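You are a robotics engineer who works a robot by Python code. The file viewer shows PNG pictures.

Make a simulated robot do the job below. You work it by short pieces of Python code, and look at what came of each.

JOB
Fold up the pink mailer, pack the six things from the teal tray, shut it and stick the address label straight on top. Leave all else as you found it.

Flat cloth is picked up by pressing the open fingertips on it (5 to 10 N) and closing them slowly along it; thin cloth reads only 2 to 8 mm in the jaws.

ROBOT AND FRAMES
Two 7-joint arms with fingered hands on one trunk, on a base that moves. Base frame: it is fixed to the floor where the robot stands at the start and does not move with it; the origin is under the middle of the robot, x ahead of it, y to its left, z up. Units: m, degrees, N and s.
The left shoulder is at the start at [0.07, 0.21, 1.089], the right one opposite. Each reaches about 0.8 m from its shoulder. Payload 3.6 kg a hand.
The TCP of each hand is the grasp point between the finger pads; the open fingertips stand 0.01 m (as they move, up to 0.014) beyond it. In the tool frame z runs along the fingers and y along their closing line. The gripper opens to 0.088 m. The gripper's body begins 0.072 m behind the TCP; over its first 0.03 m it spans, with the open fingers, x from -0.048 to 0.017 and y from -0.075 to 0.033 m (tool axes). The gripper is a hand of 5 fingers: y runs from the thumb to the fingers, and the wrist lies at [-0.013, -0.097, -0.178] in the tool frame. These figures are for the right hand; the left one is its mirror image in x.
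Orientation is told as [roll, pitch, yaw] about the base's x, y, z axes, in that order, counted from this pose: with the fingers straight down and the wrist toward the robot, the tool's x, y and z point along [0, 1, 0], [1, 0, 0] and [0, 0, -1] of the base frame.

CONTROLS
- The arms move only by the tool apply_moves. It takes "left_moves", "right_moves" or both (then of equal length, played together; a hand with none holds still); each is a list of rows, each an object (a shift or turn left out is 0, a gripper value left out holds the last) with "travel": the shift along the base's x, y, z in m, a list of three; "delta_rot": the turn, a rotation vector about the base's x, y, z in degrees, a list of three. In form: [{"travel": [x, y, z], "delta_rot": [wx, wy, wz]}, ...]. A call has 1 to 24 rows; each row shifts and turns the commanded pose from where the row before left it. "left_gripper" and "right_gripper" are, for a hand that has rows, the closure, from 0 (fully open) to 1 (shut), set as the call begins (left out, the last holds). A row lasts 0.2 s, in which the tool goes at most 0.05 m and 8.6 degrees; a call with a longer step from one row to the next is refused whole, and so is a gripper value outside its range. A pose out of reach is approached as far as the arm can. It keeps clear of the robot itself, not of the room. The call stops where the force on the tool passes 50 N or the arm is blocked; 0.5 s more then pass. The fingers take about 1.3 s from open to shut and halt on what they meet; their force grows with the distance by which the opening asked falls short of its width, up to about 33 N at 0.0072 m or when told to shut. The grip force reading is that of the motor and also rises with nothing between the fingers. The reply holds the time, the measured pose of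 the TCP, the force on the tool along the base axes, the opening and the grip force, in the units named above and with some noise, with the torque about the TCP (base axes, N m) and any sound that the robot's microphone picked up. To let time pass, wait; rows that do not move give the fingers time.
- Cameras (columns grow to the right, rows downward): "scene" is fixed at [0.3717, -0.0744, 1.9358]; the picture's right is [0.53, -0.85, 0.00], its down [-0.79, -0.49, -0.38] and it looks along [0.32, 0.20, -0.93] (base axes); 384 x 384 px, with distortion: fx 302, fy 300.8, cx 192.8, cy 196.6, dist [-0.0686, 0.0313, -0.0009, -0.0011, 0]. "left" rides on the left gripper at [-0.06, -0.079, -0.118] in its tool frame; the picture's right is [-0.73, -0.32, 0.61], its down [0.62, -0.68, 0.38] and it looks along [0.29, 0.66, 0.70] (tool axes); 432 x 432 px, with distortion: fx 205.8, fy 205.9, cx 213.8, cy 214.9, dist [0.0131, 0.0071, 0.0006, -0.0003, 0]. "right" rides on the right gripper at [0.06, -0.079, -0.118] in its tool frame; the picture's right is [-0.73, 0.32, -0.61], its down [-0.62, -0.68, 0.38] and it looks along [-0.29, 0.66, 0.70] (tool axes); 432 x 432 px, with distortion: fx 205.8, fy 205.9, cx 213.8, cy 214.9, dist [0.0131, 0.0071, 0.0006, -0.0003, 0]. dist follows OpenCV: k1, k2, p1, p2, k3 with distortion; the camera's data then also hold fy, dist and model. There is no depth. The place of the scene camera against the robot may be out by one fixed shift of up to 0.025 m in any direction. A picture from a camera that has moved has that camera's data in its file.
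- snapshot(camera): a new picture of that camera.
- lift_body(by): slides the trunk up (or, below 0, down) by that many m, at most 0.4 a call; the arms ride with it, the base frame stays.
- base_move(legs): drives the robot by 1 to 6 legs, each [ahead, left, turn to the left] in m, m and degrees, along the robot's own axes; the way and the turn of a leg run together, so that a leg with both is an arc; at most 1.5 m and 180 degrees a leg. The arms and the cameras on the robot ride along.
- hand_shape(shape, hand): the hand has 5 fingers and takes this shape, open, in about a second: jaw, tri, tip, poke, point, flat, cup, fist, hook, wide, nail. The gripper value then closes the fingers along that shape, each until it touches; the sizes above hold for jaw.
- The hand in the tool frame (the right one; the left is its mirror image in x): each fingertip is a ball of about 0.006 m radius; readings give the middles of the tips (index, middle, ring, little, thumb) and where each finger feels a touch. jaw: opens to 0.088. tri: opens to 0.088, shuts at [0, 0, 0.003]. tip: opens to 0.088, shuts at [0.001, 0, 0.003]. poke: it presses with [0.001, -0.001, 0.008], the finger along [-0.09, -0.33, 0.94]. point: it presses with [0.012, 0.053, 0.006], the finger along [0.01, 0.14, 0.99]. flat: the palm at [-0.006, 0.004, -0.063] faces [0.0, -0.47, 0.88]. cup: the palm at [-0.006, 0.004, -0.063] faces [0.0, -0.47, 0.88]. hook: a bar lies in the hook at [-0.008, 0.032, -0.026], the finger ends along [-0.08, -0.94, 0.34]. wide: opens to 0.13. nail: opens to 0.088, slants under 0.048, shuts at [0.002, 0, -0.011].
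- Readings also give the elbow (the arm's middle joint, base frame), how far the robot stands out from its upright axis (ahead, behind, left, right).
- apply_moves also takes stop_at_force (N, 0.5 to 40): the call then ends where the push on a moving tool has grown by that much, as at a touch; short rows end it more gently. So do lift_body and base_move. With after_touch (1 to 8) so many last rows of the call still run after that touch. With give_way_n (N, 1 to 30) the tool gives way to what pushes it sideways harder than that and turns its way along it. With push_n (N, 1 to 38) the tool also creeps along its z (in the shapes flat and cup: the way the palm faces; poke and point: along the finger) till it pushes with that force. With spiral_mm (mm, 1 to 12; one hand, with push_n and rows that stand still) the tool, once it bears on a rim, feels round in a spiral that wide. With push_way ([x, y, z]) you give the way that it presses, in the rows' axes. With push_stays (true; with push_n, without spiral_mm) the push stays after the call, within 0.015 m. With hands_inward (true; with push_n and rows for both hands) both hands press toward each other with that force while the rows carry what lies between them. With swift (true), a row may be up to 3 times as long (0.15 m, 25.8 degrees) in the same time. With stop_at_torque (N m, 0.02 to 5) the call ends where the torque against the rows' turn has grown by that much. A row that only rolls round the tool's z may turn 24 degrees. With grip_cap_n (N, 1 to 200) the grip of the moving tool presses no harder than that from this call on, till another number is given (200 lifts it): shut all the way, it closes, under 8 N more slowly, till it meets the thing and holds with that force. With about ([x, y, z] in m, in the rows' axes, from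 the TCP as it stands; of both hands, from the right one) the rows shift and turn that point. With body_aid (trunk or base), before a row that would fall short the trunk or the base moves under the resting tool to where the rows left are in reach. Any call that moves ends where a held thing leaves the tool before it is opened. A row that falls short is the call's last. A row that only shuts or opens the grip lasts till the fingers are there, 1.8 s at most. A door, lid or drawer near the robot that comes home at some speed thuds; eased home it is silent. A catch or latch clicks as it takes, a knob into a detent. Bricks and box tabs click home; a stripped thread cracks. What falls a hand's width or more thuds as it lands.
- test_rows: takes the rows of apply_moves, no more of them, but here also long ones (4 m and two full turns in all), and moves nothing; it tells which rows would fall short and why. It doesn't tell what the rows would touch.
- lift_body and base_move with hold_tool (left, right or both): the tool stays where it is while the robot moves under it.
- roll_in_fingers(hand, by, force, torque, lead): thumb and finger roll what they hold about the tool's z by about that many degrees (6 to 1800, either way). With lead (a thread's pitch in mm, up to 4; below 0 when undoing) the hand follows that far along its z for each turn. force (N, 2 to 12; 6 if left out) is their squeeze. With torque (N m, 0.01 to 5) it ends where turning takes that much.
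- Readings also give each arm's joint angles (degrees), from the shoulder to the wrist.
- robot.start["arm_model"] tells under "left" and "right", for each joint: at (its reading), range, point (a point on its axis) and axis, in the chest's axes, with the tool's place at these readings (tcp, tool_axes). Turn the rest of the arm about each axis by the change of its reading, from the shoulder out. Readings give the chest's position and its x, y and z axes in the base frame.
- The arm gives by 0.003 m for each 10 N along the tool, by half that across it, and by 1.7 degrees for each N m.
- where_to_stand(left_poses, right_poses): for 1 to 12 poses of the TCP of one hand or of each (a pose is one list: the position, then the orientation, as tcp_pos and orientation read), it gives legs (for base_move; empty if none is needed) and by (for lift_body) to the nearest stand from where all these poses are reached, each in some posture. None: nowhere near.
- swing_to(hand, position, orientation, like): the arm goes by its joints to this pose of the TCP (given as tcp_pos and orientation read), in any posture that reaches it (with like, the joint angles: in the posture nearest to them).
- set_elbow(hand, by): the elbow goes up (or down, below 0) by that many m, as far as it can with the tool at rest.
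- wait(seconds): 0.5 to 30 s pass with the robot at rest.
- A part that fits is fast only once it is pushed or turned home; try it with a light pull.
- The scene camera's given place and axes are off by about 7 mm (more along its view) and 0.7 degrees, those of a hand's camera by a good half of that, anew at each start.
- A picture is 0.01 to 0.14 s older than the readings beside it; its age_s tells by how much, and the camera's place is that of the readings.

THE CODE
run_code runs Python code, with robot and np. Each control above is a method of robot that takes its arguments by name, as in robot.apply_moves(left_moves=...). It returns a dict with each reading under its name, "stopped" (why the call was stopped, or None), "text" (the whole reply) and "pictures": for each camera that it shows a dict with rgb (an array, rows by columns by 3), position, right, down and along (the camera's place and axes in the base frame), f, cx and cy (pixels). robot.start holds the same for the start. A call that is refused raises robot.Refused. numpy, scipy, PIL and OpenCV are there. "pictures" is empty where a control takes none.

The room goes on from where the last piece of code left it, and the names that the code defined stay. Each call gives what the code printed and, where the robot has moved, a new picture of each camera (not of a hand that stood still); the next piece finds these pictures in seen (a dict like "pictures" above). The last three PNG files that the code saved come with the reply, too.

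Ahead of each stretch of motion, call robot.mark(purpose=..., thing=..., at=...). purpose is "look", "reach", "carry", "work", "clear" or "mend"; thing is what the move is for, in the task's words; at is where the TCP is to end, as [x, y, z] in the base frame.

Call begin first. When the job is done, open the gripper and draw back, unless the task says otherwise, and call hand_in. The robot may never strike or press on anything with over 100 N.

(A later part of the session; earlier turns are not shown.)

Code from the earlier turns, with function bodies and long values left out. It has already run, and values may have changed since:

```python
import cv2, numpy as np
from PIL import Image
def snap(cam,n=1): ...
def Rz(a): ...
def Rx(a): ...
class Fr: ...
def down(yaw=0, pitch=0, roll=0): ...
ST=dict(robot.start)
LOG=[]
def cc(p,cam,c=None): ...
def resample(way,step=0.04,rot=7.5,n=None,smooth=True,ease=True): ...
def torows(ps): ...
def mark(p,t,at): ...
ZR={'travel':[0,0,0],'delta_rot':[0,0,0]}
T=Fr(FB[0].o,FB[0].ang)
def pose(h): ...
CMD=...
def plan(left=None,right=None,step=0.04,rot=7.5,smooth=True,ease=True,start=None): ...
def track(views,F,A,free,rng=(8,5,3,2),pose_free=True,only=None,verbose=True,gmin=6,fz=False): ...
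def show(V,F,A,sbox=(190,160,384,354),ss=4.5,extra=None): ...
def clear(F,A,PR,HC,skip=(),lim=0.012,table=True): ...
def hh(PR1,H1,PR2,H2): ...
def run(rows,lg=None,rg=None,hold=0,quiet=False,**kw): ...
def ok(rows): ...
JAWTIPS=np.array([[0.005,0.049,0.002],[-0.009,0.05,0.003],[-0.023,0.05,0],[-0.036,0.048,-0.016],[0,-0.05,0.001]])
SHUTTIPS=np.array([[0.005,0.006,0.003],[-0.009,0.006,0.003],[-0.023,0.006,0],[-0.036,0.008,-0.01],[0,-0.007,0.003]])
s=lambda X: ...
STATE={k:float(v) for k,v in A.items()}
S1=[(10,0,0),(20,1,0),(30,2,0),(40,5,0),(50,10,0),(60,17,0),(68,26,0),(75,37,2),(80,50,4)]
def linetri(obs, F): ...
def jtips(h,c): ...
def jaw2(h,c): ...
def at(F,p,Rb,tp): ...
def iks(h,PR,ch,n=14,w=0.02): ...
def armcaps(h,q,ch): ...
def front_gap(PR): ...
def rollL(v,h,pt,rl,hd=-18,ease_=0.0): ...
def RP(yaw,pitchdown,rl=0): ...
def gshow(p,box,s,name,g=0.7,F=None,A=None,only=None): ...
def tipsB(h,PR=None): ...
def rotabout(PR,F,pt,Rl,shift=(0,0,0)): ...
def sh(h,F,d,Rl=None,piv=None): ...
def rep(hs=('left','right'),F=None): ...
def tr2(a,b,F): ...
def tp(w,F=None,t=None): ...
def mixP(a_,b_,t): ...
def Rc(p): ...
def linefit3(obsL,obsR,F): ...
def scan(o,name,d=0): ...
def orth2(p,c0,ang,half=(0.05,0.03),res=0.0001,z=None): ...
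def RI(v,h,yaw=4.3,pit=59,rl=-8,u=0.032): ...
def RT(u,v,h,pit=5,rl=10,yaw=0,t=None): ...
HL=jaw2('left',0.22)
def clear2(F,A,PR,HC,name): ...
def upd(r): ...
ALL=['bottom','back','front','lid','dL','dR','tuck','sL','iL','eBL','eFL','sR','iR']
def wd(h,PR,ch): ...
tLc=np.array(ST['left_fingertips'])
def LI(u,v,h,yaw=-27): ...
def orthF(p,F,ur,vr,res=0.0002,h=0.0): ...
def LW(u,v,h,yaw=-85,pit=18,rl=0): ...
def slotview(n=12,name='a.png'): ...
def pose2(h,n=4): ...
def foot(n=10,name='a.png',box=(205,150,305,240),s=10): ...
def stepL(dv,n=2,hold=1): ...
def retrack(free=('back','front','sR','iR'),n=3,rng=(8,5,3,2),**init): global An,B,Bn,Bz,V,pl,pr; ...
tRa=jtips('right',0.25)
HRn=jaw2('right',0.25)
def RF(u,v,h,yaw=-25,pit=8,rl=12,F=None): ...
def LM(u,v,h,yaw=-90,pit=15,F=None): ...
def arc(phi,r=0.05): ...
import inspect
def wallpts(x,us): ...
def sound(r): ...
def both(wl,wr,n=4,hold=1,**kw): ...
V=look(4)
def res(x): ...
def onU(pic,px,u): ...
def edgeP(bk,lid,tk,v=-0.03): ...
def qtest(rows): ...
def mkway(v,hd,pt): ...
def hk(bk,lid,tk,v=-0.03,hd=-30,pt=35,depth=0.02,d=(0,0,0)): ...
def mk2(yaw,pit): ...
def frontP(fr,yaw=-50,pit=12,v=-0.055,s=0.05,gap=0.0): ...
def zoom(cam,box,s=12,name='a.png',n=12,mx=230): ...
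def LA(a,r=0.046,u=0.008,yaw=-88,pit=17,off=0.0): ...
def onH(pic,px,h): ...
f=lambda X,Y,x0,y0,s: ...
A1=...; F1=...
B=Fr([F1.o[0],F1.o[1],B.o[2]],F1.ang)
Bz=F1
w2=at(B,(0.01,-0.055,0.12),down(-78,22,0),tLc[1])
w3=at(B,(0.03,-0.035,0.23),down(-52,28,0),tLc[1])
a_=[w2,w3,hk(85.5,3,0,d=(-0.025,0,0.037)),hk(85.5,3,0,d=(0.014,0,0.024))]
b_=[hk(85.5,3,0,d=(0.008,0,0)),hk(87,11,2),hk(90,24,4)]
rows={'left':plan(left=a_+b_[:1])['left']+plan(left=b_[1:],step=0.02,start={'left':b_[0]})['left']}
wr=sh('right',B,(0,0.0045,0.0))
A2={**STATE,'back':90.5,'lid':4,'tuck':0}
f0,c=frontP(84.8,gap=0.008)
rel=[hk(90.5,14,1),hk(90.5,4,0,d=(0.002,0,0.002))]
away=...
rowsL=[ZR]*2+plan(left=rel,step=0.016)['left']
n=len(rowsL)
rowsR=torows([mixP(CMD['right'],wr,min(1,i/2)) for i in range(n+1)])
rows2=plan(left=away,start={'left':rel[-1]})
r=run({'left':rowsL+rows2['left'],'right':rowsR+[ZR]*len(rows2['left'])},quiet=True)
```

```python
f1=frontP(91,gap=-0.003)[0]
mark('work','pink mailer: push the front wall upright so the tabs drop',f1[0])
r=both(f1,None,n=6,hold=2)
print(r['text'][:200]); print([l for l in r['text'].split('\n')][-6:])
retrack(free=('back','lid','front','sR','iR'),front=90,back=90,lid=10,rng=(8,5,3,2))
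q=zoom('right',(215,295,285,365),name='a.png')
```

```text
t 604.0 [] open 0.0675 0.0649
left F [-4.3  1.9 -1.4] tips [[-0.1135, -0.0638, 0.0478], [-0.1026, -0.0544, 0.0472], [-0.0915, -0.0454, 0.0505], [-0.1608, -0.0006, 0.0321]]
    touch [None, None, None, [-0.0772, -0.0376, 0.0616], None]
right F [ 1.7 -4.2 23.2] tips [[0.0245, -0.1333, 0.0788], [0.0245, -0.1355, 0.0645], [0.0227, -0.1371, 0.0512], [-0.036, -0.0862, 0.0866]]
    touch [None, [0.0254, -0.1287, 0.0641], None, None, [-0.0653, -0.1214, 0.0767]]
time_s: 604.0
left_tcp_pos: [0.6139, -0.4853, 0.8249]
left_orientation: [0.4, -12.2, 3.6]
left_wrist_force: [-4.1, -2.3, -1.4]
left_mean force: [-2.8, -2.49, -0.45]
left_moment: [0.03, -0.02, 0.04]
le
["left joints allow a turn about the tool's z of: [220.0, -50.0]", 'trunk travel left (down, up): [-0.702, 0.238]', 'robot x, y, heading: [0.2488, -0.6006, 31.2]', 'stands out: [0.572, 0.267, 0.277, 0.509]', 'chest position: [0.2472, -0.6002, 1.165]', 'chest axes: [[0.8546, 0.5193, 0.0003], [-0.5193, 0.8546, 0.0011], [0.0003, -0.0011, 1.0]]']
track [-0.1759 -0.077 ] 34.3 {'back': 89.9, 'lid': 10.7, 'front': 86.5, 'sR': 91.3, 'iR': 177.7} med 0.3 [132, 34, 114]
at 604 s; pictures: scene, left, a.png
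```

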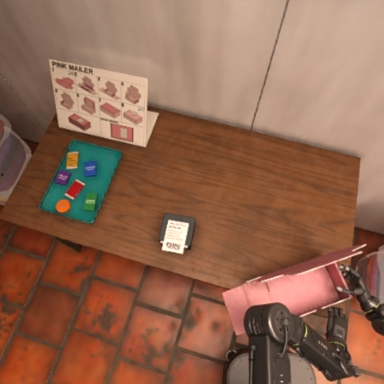

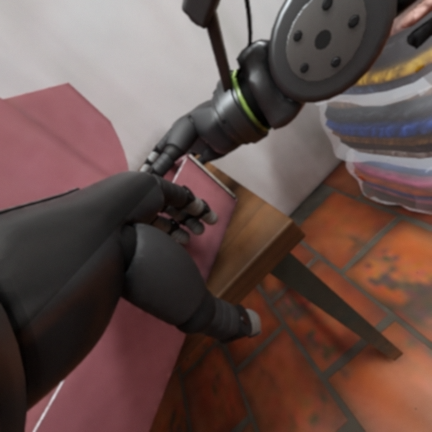

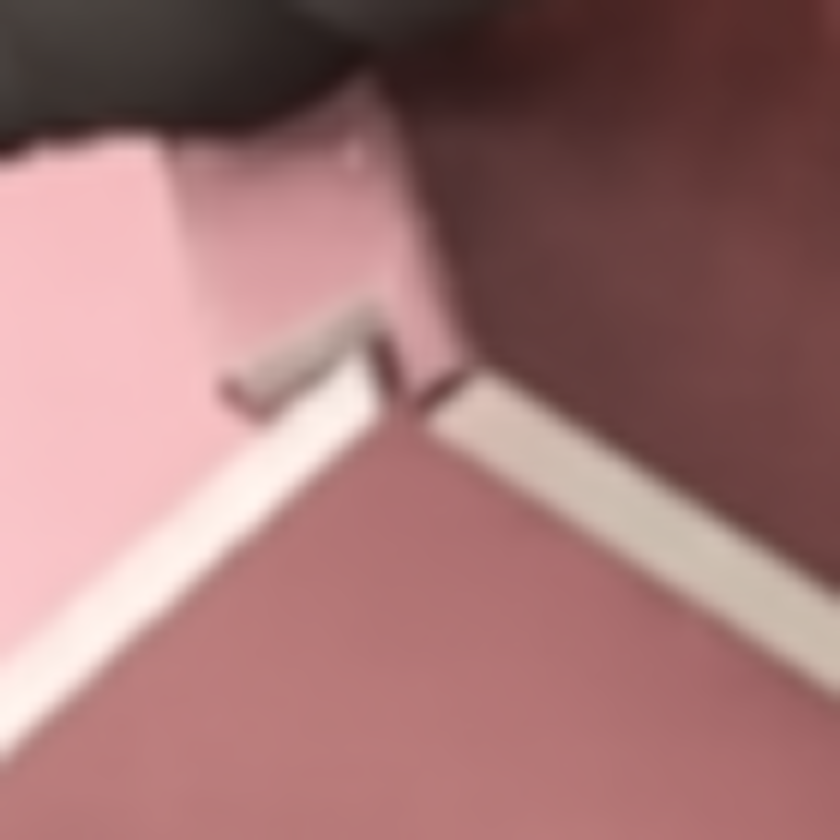

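```python
P,R=pose('right'); ct=B.inv(P+R@np.array(ST['right_touch'][4])); print(ct)
for nm,XY in (('bridge inner top',(228,378)),('bridge outer top',(372,298))): print(nm,onU(q,f(*XY,215,295,12),-0.079))
for nm,XY in (('outer wall top out',(482,368)),('outer wall top in',(422,418))): print(nm,onU(q,f(*XY,215,295,12),-0.082))
wr=sh('right',B,(0,0.0015,-0.002),Rx(-14),(ct[0],ct[1]+0.002,ct[2]))
print(tp(wr,B,tRa).round(3))
mark('work','pink mailer: press the right inner wall home',wr[0])
r=both(None,wr,n=6,hold=2)
retrack(free=('back','lid','front','sR','iR'),rng=(5,3,2))
q=zoom('right',(190,280,300,390),s=8,name='a.png')
```

```text
[-0.0678 -0.1233  0.0767]
bridge inner top [-0.079  -0.116   0.0746]
bridge outer top [-0.079  -0.1218  0.0729]
outer wall top out [-0.082  -0.1236  0.0703]
outer wall top in [-0.082  -0.1207  0.0704]
[[ 0.021 -0.129  0.072]
 [ 0.022 -0.132  0.058]
 [ 0.021 -0.137  0.045]
 [ 0.011 -0.151  0.035]
 [-0.041 -0.085  0.056]]
t 606.2 ['heard: click, click'] open 0.0675 0.0652
left F [ 0.2 -0.5  0.1] tips [[-0.1195, -0.0671, 0.0477], [-0.1091, -0.0572, 0.0471], [-0.0984, -0.0477, 0.0503], [-0.1699, -0.0064, 0.0319]]
    touch [None, None, None, None, None]
right F [-0.3  0.2 31.7] tips [[0.0247, -0.1298, 0.0801], [0.0239, -0.134, 0.0664], [0.0222, -0.1387, 0.0538], [-0.0396, -0.0834, 0.079]]
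    touch [[0.0253, -0.1265, 0.0765], None, None, None, [-0.0662, -0.1218, 0.0774]]
track [-0.1764 -0.0776] 33.5 {'back': 86.3, 'lid': 15.7, 'front': 89.3, 'sR': 90.2, 'iR': 177.2} med 0.46 [120, 33, 77]
at 606 s; pictures: scene, right, a.png
```

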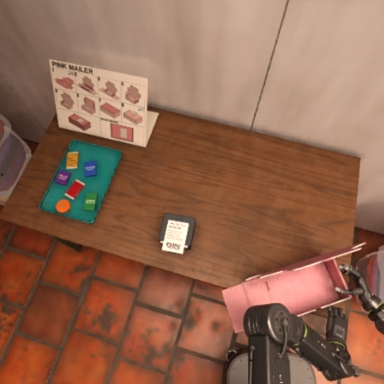

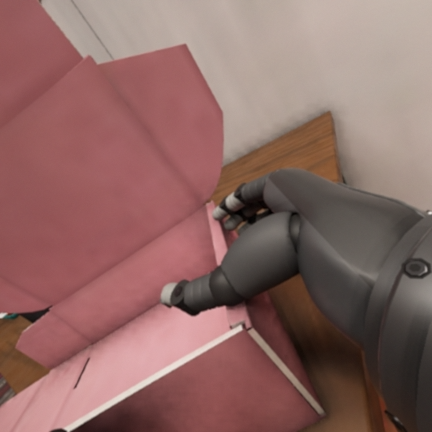

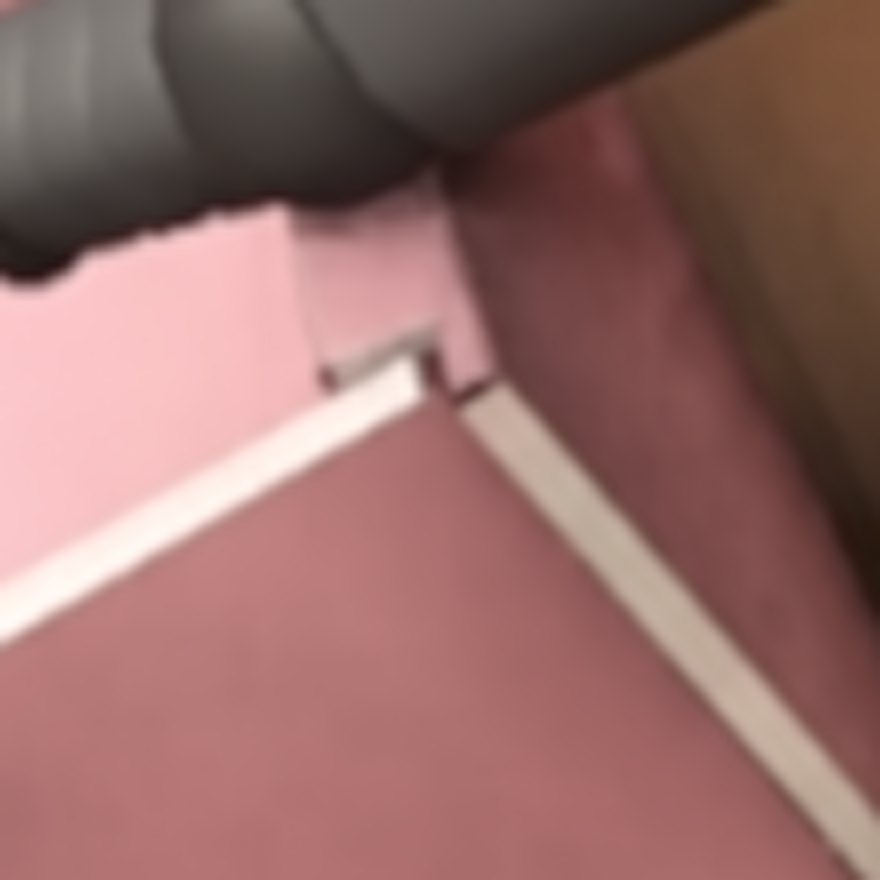

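```python
import linecache,re
ks=[k for k in linecache.cache if str(k).startswith('code')]
ks.sort(key=lambda k:int(re.findall(r'\d+',k)[0]))
print(len(ks),ks[:5],ks[-3:])
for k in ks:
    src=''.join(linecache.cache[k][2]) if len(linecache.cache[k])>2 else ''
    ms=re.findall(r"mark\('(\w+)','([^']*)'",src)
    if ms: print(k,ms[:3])
```

```text
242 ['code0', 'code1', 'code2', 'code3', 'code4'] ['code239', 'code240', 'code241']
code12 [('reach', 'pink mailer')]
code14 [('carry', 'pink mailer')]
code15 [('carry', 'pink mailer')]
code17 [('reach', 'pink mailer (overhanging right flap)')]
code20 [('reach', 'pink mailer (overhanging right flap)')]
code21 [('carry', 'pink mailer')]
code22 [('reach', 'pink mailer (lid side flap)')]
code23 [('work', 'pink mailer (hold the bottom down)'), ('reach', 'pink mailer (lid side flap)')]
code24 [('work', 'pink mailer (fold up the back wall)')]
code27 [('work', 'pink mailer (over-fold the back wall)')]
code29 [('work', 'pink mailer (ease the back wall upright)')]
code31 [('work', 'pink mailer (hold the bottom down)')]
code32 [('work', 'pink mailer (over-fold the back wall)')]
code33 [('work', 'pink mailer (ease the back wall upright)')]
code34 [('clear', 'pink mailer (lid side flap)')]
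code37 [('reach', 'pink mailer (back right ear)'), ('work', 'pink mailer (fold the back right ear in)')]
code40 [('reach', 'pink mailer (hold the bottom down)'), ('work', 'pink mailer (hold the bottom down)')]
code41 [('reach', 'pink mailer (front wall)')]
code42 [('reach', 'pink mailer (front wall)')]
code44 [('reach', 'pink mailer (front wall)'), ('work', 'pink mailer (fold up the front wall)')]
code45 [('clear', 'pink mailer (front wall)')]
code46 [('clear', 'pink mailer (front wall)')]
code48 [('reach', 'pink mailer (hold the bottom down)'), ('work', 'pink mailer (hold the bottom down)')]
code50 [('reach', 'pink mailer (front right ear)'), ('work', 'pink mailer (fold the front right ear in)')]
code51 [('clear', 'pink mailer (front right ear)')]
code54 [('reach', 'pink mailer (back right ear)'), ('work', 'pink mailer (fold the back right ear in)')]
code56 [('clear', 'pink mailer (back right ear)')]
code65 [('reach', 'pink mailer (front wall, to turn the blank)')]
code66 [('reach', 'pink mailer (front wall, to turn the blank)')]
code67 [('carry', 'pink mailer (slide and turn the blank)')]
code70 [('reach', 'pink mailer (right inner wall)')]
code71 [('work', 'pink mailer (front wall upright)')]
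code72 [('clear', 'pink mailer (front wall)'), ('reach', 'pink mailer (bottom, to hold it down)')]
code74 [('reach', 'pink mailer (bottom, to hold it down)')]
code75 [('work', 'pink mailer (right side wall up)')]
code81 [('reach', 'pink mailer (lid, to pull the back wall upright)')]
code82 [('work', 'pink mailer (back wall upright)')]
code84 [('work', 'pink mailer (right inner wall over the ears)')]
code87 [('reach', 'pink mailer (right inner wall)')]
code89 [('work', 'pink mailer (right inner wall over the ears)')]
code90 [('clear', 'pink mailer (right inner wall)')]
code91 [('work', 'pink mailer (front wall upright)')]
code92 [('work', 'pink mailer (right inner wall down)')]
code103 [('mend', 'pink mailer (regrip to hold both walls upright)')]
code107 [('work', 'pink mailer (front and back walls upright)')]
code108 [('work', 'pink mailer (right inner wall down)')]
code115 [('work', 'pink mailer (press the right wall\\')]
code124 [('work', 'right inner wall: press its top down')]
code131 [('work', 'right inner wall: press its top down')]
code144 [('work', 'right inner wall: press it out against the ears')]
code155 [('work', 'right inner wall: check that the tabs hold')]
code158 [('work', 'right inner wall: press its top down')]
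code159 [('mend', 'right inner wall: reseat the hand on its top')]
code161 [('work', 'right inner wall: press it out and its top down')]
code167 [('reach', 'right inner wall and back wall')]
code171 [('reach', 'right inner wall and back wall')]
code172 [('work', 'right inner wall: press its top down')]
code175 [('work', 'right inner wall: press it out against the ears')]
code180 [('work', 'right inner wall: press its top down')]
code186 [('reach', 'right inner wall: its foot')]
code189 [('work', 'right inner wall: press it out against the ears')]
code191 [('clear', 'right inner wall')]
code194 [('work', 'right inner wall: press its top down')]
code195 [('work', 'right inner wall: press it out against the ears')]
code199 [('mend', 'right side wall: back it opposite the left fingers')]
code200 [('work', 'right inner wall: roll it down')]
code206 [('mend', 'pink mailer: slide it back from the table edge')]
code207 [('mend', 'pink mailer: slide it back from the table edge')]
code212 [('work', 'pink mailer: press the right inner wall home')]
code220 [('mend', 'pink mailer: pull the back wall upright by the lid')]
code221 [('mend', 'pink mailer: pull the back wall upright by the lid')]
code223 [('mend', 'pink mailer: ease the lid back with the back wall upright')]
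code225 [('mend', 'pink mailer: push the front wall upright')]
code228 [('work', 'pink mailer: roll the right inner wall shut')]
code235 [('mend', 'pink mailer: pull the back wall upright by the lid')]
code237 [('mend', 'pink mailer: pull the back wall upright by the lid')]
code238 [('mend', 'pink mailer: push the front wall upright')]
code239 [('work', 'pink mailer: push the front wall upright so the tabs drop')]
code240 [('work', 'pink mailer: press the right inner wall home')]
at 606 s; pictures: none, as the robot has not moved
```

```python
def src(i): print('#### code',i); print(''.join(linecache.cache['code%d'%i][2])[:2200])
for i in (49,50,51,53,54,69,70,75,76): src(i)
```

```text
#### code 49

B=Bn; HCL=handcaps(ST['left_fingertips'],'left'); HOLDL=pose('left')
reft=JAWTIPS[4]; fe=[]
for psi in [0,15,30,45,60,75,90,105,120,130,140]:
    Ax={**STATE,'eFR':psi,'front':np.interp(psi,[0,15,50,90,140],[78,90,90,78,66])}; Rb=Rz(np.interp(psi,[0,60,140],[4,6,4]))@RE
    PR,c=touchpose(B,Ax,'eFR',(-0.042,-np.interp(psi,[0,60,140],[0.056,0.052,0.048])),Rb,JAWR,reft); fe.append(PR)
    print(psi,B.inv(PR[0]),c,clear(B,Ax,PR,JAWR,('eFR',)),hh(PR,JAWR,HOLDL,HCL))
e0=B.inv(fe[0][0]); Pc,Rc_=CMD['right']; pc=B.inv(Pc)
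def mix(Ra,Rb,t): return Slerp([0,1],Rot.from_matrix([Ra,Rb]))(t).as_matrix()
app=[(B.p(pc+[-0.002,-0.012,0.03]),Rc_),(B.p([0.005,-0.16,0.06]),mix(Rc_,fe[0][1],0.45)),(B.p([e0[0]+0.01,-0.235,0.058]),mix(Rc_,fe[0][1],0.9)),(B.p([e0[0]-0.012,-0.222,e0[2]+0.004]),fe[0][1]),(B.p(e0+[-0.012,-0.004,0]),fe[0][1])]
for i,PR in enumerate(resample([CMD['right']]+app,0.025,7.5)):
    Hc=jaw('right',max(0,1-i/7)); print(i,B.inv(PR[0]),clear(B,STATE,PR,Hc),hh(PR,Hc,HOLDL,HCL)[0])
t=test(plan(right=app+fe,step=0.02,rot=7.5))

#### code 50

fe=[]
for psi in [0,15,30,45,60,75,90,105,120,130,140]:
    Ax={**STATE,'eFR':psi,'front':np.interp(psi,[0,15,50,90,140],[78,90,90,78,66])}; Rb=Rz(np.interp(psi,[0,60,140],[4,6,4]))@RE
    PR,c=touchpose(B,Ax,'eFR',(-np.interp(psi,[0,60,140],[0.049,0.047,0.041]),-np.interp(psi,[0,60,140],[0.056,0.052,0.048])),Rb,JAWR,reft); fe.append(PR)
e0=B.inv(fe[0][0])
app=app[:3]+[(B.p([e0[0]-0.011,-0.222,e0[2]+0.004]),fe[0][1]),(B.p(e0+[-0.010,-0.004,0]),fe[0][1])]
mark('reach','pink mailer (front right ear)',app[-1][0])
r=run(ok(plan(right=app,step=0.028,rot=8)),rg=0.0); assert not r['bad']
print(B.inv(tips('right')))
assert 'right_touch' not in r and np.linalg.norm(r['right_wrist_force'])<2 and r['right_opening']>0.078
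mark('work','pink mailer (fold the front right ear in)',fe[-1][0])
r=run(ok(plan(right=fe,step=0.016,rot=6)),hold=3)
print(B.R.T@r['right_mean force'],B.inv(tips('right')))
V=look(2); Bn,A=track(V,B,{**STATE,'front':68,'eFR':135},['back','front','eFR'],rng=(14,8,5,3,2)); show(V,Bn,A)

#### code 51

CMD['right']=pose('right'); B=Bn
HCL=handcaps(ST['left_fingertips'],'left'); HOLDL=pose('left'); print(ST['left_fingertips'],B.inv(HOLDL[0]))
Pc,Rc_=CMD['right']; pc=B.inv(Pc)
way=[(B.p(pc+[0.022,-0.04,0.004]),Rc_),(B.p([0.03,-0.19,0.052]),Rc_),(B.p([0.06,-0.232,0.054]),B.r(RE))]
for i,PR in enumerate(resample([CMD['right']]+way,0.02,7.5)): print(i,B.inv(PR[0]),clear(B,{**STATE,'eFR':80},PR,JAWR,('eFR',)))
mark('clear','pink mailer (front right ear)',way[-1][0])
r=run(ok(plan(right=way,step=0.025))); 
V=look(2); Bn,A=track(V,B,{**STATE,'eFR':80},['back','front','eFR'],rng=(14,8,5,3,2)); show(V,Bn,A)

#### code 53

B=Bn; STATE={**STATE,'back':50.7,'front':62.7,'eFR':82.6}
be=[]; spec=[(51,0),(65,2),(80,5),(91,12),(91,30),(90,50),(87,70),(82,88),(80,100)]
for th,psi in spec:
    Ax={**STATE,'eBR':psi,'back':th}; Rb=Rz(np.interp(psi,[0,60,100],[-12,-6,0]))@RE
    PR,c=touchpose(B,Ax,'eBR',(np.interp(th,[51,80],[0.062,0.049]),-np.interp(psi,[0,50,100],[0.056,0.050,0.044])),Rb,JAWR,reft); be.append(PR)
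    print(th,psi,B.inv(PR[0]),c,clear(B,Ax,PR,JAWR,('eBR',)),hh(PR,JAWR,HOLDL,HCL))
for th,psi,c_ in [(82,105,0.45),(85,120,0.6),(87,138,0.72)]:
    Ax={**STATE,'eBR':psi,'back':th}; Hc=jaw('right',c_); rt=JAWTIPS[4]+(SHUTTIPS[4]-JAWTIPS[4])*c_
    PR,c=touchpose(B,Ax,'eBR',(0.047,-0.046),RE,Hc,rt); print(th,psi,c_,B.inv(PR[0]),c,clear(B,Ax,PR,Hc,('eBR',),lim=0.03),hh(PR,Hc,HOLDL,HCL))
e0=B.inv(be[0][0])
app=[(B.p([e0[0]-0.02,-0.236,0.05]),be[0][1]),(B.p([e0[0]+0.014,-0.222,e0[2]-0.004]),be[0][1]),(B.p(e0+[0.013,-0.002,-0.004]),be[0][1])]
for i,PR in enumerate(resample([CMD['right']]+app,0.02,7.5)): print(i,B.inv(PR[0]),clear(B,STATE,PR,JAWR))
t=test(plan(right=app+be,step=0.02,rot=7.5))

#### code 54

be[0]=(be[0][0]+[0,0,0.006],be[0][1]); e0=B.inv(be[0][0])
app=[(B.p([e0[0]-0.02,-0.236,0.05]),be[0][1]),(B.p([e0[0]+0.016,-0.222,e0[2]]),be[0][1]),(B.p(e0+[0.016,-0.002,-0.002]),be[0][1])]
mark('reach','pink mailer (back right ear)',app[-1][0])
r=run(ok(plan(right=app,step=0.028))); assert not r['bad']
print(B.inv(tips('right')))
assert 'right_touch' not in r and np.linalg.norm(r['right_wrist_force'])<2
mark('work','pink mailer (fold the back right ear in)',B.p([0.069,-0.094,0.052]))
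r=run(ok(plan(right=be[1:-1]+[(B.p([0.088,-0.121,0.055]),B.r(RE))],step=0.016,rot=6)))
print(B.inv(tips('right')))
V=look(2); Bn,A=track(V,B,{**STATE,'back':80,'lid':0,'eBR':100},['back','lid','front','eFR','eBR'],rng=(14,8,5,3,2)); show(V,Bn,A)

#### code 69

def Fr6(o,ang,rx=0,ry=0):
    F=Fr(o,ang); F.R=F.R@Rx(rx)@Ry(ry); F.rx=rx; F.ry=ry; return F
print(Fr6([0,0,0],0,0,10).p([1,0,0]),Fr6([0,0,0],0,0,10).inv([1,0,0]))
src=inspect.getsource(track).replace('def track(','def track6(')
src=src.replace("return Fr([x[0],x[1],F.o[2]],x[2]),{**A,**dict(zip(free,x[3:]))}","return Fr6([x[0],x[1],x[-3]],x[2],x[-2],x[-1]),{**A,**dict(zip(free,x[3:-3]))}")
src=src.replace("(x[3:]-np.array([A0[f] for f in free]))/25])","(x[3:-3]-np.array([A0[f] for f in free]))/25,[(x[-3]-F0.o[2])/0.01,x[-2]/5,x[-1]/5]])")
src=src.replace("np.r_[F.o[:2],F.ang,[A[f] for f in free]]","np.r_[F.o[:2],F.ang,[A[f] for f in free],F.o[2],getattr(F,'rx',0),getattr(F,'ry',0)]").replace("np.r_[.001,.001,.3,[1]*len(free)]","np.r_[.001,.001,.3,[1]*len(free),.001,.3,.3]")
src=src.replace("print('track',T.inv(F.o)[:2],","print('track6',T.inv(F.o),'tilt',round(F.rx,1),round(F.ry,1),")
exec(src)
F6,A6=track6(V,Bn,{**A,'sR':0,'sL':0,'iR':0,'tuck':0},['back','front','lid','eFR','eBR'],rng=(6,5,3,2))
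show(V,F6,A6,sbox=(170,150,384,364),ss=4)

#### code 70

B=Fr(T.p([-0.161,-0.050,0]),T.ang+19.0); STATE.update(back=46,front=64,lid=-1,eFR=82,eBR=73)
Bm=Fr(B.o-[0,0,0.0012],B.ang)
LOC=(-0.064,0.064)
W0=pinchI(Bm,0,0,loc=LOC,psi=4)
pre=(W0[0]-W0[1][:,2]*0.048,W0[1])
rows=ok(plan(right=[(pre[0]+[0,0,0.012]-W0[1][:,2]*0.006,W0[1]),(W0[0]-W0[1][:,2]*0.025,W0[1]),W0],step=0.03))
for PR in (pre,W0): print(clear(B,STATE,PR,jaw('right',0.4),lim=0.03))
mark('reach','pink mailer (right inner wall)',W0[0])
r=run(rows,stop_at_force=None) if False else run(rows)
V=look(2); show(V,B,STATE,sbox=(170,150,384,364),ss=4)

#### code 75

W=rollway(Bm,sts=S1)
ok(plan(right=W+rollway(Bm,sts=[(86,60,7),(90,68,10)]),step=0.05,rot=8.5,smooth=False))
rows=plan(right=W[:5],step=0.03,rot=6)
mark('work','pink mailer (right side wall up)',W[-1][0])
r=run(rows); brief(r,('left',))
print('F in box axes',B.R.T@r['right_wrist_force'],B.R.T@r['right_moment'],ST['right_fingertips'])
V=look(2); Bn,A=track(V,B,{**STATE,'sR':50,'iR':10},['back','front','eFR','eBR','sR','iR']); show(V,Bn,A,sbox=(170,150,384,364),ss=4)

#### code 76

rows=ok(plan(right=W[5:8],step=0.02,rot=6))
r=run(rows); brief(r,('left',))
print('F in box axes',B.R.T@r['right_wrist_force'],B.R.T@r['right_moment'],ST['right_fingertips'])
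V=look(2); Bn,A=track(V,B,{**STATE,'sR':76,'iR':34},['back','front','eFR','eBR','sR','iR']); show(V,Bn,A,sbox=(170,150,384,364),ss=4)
at 606 s; pictures: none, as the robot has not moved
```

```python
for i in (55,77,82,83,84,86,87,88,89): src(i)
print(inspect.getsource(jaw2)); print(S1,JAWTIPS,SHUTTIPS)
ps=cc(snap('scene',12),'scene')
im,uu,vv=orthF(ps,T,(-0.42,0.46),(-0.35,1.2),res=0.0014,h=0.0)
im=np.ascontiguousarray(im.clip(0,255).astype(np.uint8))
for u_ in np.arange(-0.4,0.45,0.1):
    y=int((0.46-u_)/0.0014); cv2.line(im,(0,y),(im.shape[1],y),(255,255,0),1); cv2.putText(im,'%.1f'%u_,(2,y-2),0,0.4,(255,255,255),1)
for v_ in np.arange(-0.3,1.2,0.1):
    x=int((1.2-v_)/0.0014); cv2.line(im,(x,0),(x,im.shape[0]),(255,255,0),1); cv2.putText(im,'%.1f'%v_,(x+2,12),0,0.4,(255,255,255),1)
Image.fromarray(im).save('a.png')
```

```text
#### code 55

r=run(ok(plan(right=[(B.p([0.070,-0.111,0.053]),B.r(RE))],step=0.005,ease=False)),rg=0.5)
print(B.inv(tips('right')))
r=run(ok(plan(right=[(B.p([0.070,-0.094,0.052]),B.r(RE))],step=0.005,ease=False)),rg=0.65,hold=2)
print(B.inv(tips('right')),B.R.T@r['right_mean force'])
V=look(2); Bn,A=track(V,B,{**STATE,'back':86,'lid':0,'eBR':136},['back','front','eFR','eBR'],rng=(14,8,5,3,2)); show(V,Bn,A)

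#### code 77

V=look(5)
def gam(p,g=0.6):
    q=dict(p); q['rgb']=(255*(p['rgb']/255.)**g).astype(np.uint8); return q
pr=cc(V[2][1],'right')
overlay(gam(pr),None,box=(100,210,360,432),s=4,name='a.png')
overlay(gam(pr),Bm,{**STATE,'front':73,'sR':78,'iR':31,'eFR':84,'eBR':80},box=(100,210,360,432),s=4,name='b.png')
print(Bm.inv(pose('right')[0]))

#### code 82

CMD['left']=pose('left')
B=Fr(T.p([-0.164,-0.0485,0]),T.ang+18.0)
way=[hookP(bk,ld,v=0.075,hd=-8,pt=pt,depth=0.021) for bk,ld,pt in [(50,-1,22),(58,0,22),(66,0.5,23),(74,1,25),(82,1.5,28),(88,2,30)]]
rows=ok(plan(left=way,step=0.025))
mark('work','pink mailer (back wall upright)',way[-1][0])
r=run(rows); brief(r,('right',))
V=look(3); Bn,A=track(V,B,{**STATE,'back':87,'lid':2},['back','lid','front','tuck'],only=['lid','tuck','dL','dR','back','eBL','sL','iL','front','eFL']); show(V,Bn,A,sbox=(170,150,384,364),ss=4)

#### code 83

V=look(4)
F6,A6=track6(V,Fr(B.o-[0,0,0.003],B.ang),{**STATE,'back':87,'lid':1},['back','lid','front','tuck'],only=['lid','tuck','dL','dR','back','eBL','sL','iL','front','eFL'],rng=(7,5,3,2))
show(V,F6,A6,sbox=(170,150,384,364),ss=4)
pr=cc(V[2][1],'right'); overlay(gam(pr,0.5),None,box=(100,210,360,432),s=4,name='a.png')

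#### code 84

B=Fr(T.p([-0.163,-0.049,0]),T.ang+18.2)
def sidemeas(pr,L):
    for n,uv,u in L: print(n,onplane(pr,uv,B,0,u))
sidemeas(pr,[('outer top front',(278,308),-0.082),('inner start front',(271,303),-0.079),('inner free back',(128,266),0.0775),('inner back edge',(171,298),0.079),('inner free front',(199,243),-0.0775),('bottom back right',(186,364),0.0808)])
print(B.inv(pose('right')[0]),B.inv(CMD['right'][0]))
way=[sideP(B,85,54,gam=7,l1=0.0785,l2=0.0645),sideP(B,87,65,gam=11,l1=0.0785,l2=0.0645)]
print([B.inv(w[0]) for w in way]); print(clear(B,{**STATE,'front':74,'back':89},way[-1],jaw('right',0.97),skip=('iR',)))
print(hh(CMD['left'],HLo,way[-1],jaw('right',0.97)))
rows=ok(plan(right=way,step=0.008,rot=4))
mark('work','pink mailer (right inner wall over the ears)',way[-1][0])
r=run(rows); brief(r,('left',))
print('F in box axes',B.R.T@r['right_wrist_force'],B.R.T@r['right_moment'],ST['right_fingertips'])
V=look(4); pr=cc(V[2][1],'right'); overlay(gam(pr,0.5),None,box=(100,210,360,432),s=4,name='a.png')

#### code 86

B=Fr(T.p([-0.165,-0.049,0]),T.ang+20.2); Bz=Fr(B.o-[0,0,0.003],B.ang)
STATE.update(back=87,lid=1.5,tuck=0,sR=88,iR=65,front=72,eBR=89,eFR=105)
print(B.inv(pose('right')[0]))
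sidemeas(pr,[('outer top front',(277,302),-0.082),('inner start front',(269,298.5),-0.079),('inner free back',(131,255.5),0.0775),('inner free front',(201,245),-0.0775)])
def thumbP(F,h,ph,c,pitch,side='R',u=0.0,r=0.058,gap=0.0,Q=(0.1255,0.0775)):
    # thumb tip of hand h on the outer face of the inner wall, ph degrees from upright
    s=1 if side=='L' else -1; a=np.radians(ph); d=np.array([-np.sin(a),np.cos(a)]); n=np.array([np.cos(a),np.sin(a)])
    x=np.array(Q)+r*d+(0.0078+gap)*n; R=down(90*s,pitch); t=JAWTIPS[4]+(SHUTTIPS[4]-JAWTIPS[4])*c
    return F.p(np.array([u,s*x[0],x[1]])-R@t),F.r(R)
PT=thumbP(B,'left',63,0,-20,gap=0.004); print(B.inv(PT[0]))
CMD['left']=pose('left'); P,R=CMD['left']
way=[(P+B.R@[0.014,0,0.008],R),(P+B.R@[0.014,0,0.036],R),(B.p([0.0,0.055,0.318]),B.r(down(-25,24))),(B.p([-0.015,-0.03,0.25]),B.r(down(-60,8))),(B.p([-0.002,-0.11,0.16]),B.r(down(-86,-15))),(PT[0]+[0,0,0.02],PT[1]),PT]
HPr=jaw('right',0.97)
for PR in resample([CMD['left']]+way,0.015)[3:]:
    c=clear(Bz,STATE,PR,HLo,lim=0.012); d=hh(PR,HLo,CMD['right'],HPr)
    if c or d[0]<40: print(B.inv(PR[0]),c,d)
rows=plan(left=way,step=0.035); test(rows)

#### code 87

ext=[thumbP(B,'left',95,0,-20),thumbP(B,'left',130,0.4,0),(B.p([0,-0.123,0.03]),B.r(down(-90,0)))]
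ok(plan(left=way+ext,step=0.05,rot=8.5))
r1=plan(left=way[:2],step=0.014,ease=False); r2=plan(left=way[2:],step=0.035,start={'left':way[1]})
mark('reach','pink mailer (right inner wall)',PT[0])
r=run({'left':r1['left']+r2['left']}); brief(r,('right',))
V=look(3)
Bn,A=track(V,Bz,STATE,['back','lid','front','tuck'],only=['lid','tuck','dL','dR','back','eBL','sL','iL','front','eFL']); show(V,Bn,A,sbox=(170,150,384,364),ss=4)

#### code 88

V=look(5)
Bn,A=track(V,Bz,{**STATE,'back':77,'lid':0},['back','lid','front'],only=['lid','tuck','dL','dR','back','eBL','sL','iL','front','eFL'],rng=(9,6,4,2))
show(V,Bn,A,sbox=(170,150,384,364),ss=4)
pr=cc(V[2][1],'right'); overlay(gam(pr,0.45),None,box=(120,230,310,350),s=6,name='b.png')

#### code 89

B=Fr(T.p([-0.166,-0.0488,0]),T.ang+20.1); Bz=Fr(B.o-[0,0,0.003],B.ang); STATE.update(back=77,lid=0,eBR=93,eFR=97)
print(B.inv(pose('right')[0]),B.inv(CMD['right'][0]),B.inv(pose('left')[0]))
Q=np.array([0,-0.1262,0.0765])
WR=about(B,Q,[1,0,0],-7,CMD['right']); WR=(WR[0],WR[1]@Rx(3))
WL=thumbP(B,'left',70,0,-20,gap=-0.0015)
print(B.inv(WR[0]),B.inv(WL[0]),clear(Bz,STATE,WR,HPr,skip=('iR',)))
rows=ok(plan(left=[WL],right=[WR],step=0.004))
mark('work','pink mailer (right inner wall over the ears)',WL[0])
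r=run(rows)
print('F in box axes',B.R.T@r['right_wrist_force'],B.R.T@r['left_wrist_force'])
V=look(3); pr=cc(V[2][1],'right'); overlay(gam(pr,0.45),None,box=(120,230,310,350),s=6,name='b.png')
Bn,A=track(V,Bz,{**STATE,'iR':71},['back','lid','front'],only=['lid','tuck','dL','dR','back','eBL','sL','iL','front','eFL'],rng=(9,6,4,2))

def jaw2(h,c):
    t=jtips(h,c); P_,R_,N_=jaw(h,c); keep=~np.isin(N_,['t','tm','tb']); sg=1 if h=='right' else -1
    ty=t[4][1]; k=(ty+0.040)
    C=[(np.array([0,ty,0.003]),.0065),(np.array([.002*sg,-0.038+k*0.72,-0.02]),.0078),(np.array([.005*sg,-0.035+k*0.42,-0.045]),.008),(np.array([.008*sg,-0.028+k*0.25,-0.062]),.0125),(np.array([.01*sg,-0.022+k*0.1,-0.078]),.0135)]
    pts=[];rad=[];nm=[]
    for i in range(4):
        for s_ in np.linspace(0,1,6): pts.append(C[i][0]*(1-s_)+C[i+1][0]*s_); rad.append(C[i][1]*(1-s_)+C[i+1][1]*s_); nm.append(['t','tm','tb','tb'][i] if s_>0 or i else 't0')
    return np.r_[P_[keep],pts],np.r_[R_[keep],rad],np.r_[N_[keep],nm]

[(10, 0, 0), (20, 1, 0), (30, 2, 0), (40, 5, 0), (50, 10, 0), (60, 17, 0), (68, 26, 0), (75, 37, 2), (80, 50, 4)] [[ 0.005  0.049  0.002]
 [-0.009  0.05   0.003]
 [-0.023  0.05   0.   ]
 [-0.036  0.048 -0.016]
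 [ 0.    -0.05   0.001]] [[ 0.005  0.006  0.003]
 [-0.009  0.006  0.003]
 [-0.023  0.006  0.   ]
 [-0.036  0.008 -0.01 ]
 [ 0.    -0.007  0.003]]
at 606 s; pictures: a.png
```

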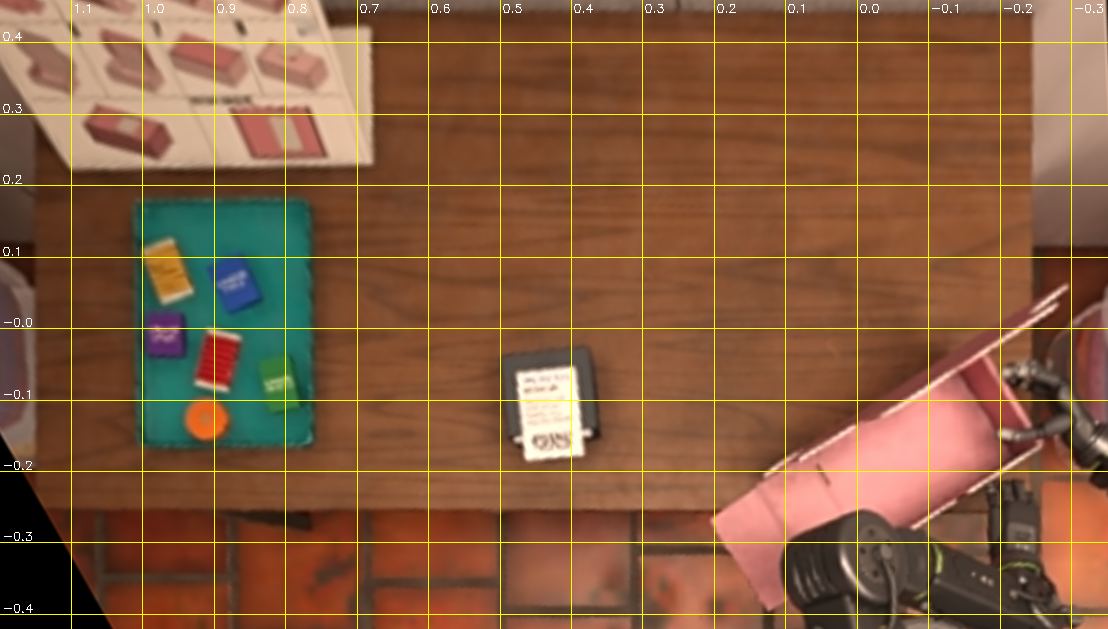

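```python
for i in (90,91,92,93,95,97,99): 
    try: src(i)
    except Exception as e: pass
for r in LOG:
    if 230<r['time_s']<306: print(r['time_s'],r['left_tcp_pos'],r['left_orientation'],'F',r['left_wrist_force'],'open',r['left_opening'],'grip',r['left_finger_force'],r.get('left_touch'),np.array(r['left_fingertips'])[[0,1,2,4]].round(3).tolist())
```

```text
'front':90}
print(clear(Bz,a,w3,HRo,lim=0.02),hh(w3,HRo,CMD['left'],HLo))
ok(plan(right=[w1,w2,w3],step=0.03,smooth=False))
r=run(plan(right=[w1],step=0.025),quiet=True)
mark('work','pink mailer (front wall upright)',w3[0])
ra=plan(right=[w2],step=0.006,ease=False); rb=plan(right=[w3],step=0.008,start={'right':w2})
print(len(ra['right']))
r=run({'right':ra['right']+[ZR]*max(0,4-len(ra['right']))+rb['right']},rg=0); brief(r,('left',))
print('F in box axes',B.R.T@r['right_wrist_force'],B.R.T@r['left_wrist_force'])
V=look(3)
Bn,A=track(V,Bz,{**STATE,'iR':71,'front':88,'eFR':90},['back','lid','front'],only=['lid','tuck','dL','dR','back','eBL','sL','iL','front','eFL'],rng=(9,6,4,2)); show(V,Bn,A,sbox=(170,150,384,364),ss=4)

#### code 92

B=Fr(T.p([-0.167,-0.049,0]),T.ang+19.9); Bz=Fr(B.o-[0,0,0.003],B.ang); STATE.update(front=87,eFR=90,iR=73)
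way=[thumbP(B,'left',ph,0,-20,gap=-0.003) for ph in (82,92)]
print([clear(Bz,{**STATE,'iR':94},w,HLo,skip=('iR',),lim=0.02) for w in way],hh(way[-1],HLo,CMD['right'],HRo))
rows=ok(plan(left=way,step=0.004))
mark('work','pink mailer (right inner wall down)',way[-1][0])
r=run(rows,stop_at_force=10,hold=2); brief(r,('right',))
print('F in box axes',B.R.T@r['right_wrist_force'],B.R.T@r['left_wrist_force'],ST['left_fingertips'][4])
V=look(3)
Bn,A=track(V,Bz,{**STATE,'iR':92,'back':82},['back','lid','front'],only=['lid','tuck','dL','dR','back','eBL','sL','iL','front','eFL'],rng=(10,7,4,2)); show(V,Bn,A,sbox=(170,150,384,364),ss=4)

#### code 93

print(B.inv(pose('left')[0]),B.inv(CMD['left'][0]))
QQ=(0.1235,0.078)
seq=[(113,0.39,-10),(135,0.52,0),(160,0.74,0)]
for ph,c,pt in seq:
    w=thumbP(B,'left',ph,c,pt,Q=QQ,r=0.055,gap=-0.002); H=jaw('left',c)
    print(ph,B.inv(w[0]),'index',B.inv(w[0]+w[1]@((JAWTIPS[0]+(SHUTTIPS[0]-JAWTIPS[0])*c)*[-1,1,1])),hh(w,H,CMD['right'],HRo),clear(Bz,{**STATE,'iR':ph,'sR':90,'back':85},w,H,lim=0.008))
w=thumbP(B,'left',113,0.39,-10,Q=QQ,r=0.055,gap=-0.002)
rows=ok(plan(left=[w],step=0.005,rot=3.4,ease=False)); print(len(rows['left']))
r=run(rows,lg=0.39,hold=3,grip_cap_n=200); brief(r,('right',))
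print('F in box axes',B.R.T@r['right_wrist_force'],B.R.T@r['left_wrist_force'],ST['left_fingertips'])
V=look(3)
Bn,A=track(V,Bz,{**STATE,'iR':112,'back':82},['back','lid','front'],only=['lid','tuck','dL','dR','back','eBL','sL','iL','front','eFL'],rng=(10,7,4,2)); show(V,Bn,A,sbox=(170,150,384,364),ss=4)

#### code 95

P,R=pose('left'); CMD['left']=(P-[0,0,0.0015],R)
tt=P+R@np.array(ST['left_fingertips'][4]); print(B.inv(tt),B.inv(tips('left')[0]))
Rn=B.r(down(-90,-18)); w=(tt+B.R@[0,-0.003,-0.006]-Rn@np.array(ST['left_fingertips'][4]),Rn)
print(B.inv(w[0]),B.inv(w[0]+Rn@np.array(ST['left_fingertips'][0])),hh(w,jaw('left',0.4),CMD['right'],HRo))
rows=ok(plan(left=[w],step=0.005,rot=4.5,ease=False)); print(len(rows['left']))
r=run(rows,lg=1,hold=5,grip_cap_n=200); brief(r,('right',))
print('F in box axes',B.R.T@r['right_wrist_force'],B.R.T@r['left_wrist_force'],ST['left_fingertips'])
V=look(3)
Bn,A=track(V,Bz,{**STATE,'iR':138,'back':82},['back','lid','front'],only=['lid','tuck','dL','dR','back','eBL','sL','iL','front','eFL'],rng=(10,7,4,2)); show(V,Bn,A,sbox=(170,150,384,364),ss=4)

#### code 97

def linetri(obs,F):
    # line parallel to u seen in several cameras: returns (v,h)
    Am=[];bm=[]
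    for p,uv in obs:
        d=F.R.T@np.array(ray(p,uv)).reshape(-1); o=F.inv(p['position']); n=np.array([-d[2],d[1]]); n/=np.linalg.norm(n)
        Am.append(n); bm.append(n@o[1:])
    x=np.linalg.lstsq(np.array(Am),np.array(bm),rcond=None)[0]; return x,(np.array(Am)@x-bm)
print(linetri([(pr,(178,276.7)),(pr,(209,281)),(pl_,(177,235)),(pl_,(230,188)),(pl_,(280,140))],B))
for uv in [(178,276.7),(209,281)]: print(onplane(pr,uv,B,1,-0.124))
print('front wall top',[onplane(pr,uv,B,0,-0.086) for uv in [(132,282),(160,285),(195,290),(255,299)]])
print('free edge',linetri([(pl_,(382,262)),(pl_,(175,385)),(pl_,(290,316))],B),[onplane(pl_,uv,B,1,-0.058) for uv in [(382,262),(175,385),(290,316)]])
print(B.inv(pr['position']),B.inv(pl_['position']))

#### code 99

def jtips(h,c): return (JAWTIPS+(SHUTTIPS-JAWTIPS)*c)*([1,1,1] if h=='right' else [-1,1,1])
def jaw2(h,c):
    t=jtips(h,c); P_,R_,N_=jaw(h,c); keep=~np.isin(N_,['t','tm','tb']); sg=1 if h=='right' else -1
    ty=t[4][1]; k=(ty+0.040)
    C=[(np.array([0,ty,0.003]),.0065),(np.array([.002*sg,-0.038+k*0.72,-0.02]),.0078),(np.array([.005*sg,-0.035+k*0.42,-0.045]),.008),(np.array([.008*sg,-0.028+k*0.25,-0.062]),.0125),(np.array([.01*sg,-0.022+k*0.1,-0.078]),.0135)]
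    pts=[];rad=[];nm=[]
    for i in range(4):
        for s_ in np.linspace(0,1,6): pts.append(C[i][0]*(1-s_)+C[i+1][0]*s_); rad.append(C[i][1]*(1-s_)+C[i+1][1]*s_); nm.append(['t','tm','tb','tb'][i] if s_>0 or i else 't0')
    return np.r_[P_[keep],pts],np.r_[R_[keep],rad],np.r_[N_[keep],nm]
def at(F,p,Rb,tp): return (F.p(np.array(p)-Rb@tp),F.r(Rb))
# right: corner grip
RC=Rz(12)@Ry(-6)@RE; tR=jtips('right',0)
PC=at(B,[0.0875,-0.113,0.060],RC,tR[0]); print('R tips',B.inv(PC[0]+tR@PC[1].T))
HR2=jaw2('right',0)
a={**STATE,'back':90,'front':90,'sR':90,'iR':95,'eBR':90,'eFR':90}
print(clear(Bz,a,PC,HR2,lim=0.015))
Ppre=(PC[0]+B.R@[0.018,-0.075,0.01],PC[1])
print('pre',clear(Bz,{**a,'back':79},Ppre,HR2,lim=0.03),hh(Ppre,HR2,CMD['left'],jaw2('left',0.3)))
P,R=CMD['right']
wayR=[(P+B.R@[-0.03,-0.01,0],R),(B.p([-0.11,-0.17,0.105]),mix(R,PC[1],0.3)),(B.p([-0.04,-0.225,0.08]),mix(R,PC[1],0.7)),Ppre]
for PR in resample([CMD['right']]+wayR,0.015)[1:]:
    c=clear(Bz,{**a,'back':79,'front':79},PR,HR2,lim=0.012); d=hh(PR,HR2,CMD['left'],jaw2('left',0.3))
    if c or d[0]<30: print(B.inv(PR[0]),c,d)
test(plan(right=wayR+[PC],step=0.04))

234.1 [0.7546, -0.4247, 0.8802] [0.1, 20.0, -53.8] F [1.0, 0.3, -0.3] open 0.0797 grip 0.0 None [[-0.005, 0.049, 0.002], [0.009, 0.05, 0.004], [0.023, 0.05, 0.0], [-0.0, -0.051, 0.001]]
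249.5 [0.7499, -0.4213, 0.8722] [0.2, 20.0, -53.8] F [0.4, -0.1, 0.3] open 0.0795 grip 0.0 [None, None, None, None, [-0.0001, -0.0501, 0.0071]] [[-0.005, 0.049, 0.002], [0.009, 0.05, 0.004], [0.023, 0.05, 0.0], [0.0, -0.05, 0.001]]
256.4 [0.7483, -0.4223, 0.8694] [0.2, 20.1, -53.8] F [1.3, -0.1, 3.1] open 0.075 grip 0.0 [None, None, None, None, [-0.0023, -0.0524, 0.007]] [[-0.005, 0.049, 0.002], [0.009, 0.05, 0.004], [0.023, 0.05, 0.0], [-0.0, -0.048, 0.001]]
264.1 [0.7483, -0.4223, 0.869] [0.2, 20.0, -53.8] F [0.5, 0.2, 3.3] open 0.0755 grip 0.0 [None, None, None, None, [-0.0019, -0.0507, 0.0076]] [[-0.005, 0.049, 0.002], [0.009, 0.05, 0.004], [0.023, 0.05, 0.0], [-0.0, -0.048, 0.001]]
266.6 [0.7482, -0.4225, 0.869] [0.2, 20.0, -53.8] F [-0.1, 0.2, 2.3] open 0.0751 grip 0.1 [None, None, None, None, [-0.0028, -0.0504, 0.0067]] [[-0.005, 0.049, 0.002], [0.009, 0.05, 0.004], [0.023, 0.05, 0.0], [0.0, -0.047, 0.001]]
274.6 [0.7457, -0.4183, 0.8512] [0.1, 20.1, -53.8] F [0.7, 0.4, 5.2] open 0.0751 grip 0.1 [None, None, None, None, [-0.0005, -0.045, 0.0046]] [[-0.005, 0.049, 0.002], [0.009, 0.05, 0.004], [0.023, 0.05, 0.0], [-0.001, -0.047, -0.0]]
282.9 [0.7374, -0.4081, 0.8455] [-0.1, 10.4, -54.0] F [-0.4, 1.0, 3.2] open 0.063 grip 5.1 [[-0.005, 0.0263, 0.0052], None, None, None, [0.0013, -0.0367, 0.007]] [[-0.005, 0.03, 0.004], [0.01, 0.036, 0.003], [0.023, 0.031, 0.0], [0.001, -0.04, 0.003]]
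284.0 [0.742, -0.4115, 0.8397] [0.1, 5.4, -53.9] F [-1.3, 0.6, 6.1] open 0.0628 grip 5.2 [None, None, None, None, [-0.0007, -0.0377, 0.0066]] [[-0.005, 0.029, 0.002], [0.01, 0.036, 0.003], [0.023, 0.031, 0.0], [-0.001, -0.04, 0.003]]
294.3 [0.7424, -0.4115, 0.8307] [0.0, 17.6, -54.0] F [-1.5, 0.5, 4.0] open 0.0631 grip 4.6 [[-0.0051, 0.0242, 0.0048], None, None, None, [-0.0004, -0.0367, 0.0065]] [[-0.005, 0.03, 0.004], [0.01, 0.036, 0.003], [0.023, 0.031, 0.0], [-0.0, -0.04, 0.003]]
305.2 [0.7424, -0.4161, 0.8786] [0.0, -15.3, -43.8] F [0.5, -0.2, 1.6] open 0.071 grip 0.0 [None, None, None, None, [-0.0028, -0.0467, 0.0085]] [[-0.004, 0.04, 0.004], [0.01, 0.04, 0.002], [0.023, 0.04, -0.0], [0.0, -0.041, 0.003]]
at 606 s; pictures: none, as the robot has not moved
```

```python
STATE.update(back=89,lid=11,tuck=0,front=89,sR=90,iR=180,eBR=90,eFR=90)
retrack(free=('back','lid'),rng=(6,4,3,2))
P,R=pose('right'); ct=B.inv(P+R@np.array(ST['right_touch'][4])); print('pivot',ct)
dy=19-(B.ang-T.ang)
c_=B.p(ct*[1,1,0]); Bt=Fr(c_+Rz(dy)@(B.o-c_),B.ang+dy); print(dy,T.inv(Bt.o),[T.inv(Bt.p(x))[:2].round(3) for x in ((-0.081,0.129,0),(-0.05,0.12,0),(-0.058,0.25,0),(-0.081,-0.129,0))])
r0=sh('right',B,(0,0.001,0.010)); l0=sh('left',B,(0.004,0,0))
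ts=np.linspace(0,1,6)[1:]
WR=[r0]+[rotabout(r0,B,ct,Rz(dy*t)) for t in ts]; WL=[l0]+[rotabout(l0,B,ct,Rz(dy*t)) for t in ts]
rows={'left':torows([CMD['left'],mixP(CMD['left'],l0,.5)]+WL),'right':torows([CMD['right'],mixP(CMD['right'],r0,.5)]+WR)}
ok(rows)
mark('carry','pink mailer: swing its left end onto the table',WL[-1][0])
r=run(rows,quiet=True); print(sound(r))
B=Bt; Bz=Fr(B.o-[0,0,0.003],B.ang)
retrack(free=('back','lid','front'),rng=(12,8,5,3,2)); rep()
show(V,Bz,STATE,sbox=(170,150,384,364),ss=4)
```

```text
track [-0.1747 -0.0773] 32.9 {'back': 87.2, 'lid': 12.0} med 0.55 [114, 22, 94]
pivot [-0.0641 -0.1225  0.0774]
-13.917109346328417 [-0.1412 -0.0782  0.    ] [array([-0.26 ,  0.017]), array([-0.228,  0.019]), array([-0.277,  0.139]), array([-0.176, -0.227])]
TEST 7 rows: every row is in reach
left fingertips at the last pose, as now bent (base frame): [[0.657, -0.467, 0.831], [0.66, -0.453, 0.831], [0.663, -0.439, 0.834], [0.663, -0.427, 0.847], [0.58, -0.448, 0.815]]
right fingertips at the last pose, as now bent (base frame): [[0.803, -0.433, 0.865], [0.805, -0.436, 0.852], [0.807, -0.442, 0.839], [0.809, -0.456, 0.828], [0.724, -0.434, 0.862]]
[]
track [-0.1422 -0.0755] 19.3 {'back': 89.0, 'lid': 7.7, 'front': 87.6} med 0.35 [199, 24, 124]
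left F [-4.9  0.5 -0.9] tips [[-0.1157, -0.072, 0.0471], [-0.1054, -0.0619, 0.0465], [-0.0948, -0.0522, 0.0497], [-0.167, -0.012, 0.0316]]
    touch [None, None, None, [-0.0817, -0.0437, 0.059], None]
right F [ 2.  -1.4 16.8] tips [[0.0259, -0.1301, 0.0844], [0.0258, -0.1334, 0.071], [0.024, -0.1392, 0.0581], [-0.0382, -0.0875, 0.0738]]
    touch [None, [0.03, -0.1277, 0.0725], None, None, [-0.0611, -0.1194, 0.0769]]
at 608 s; pictures: scene, right, left, a.png, b.png, c.png
```

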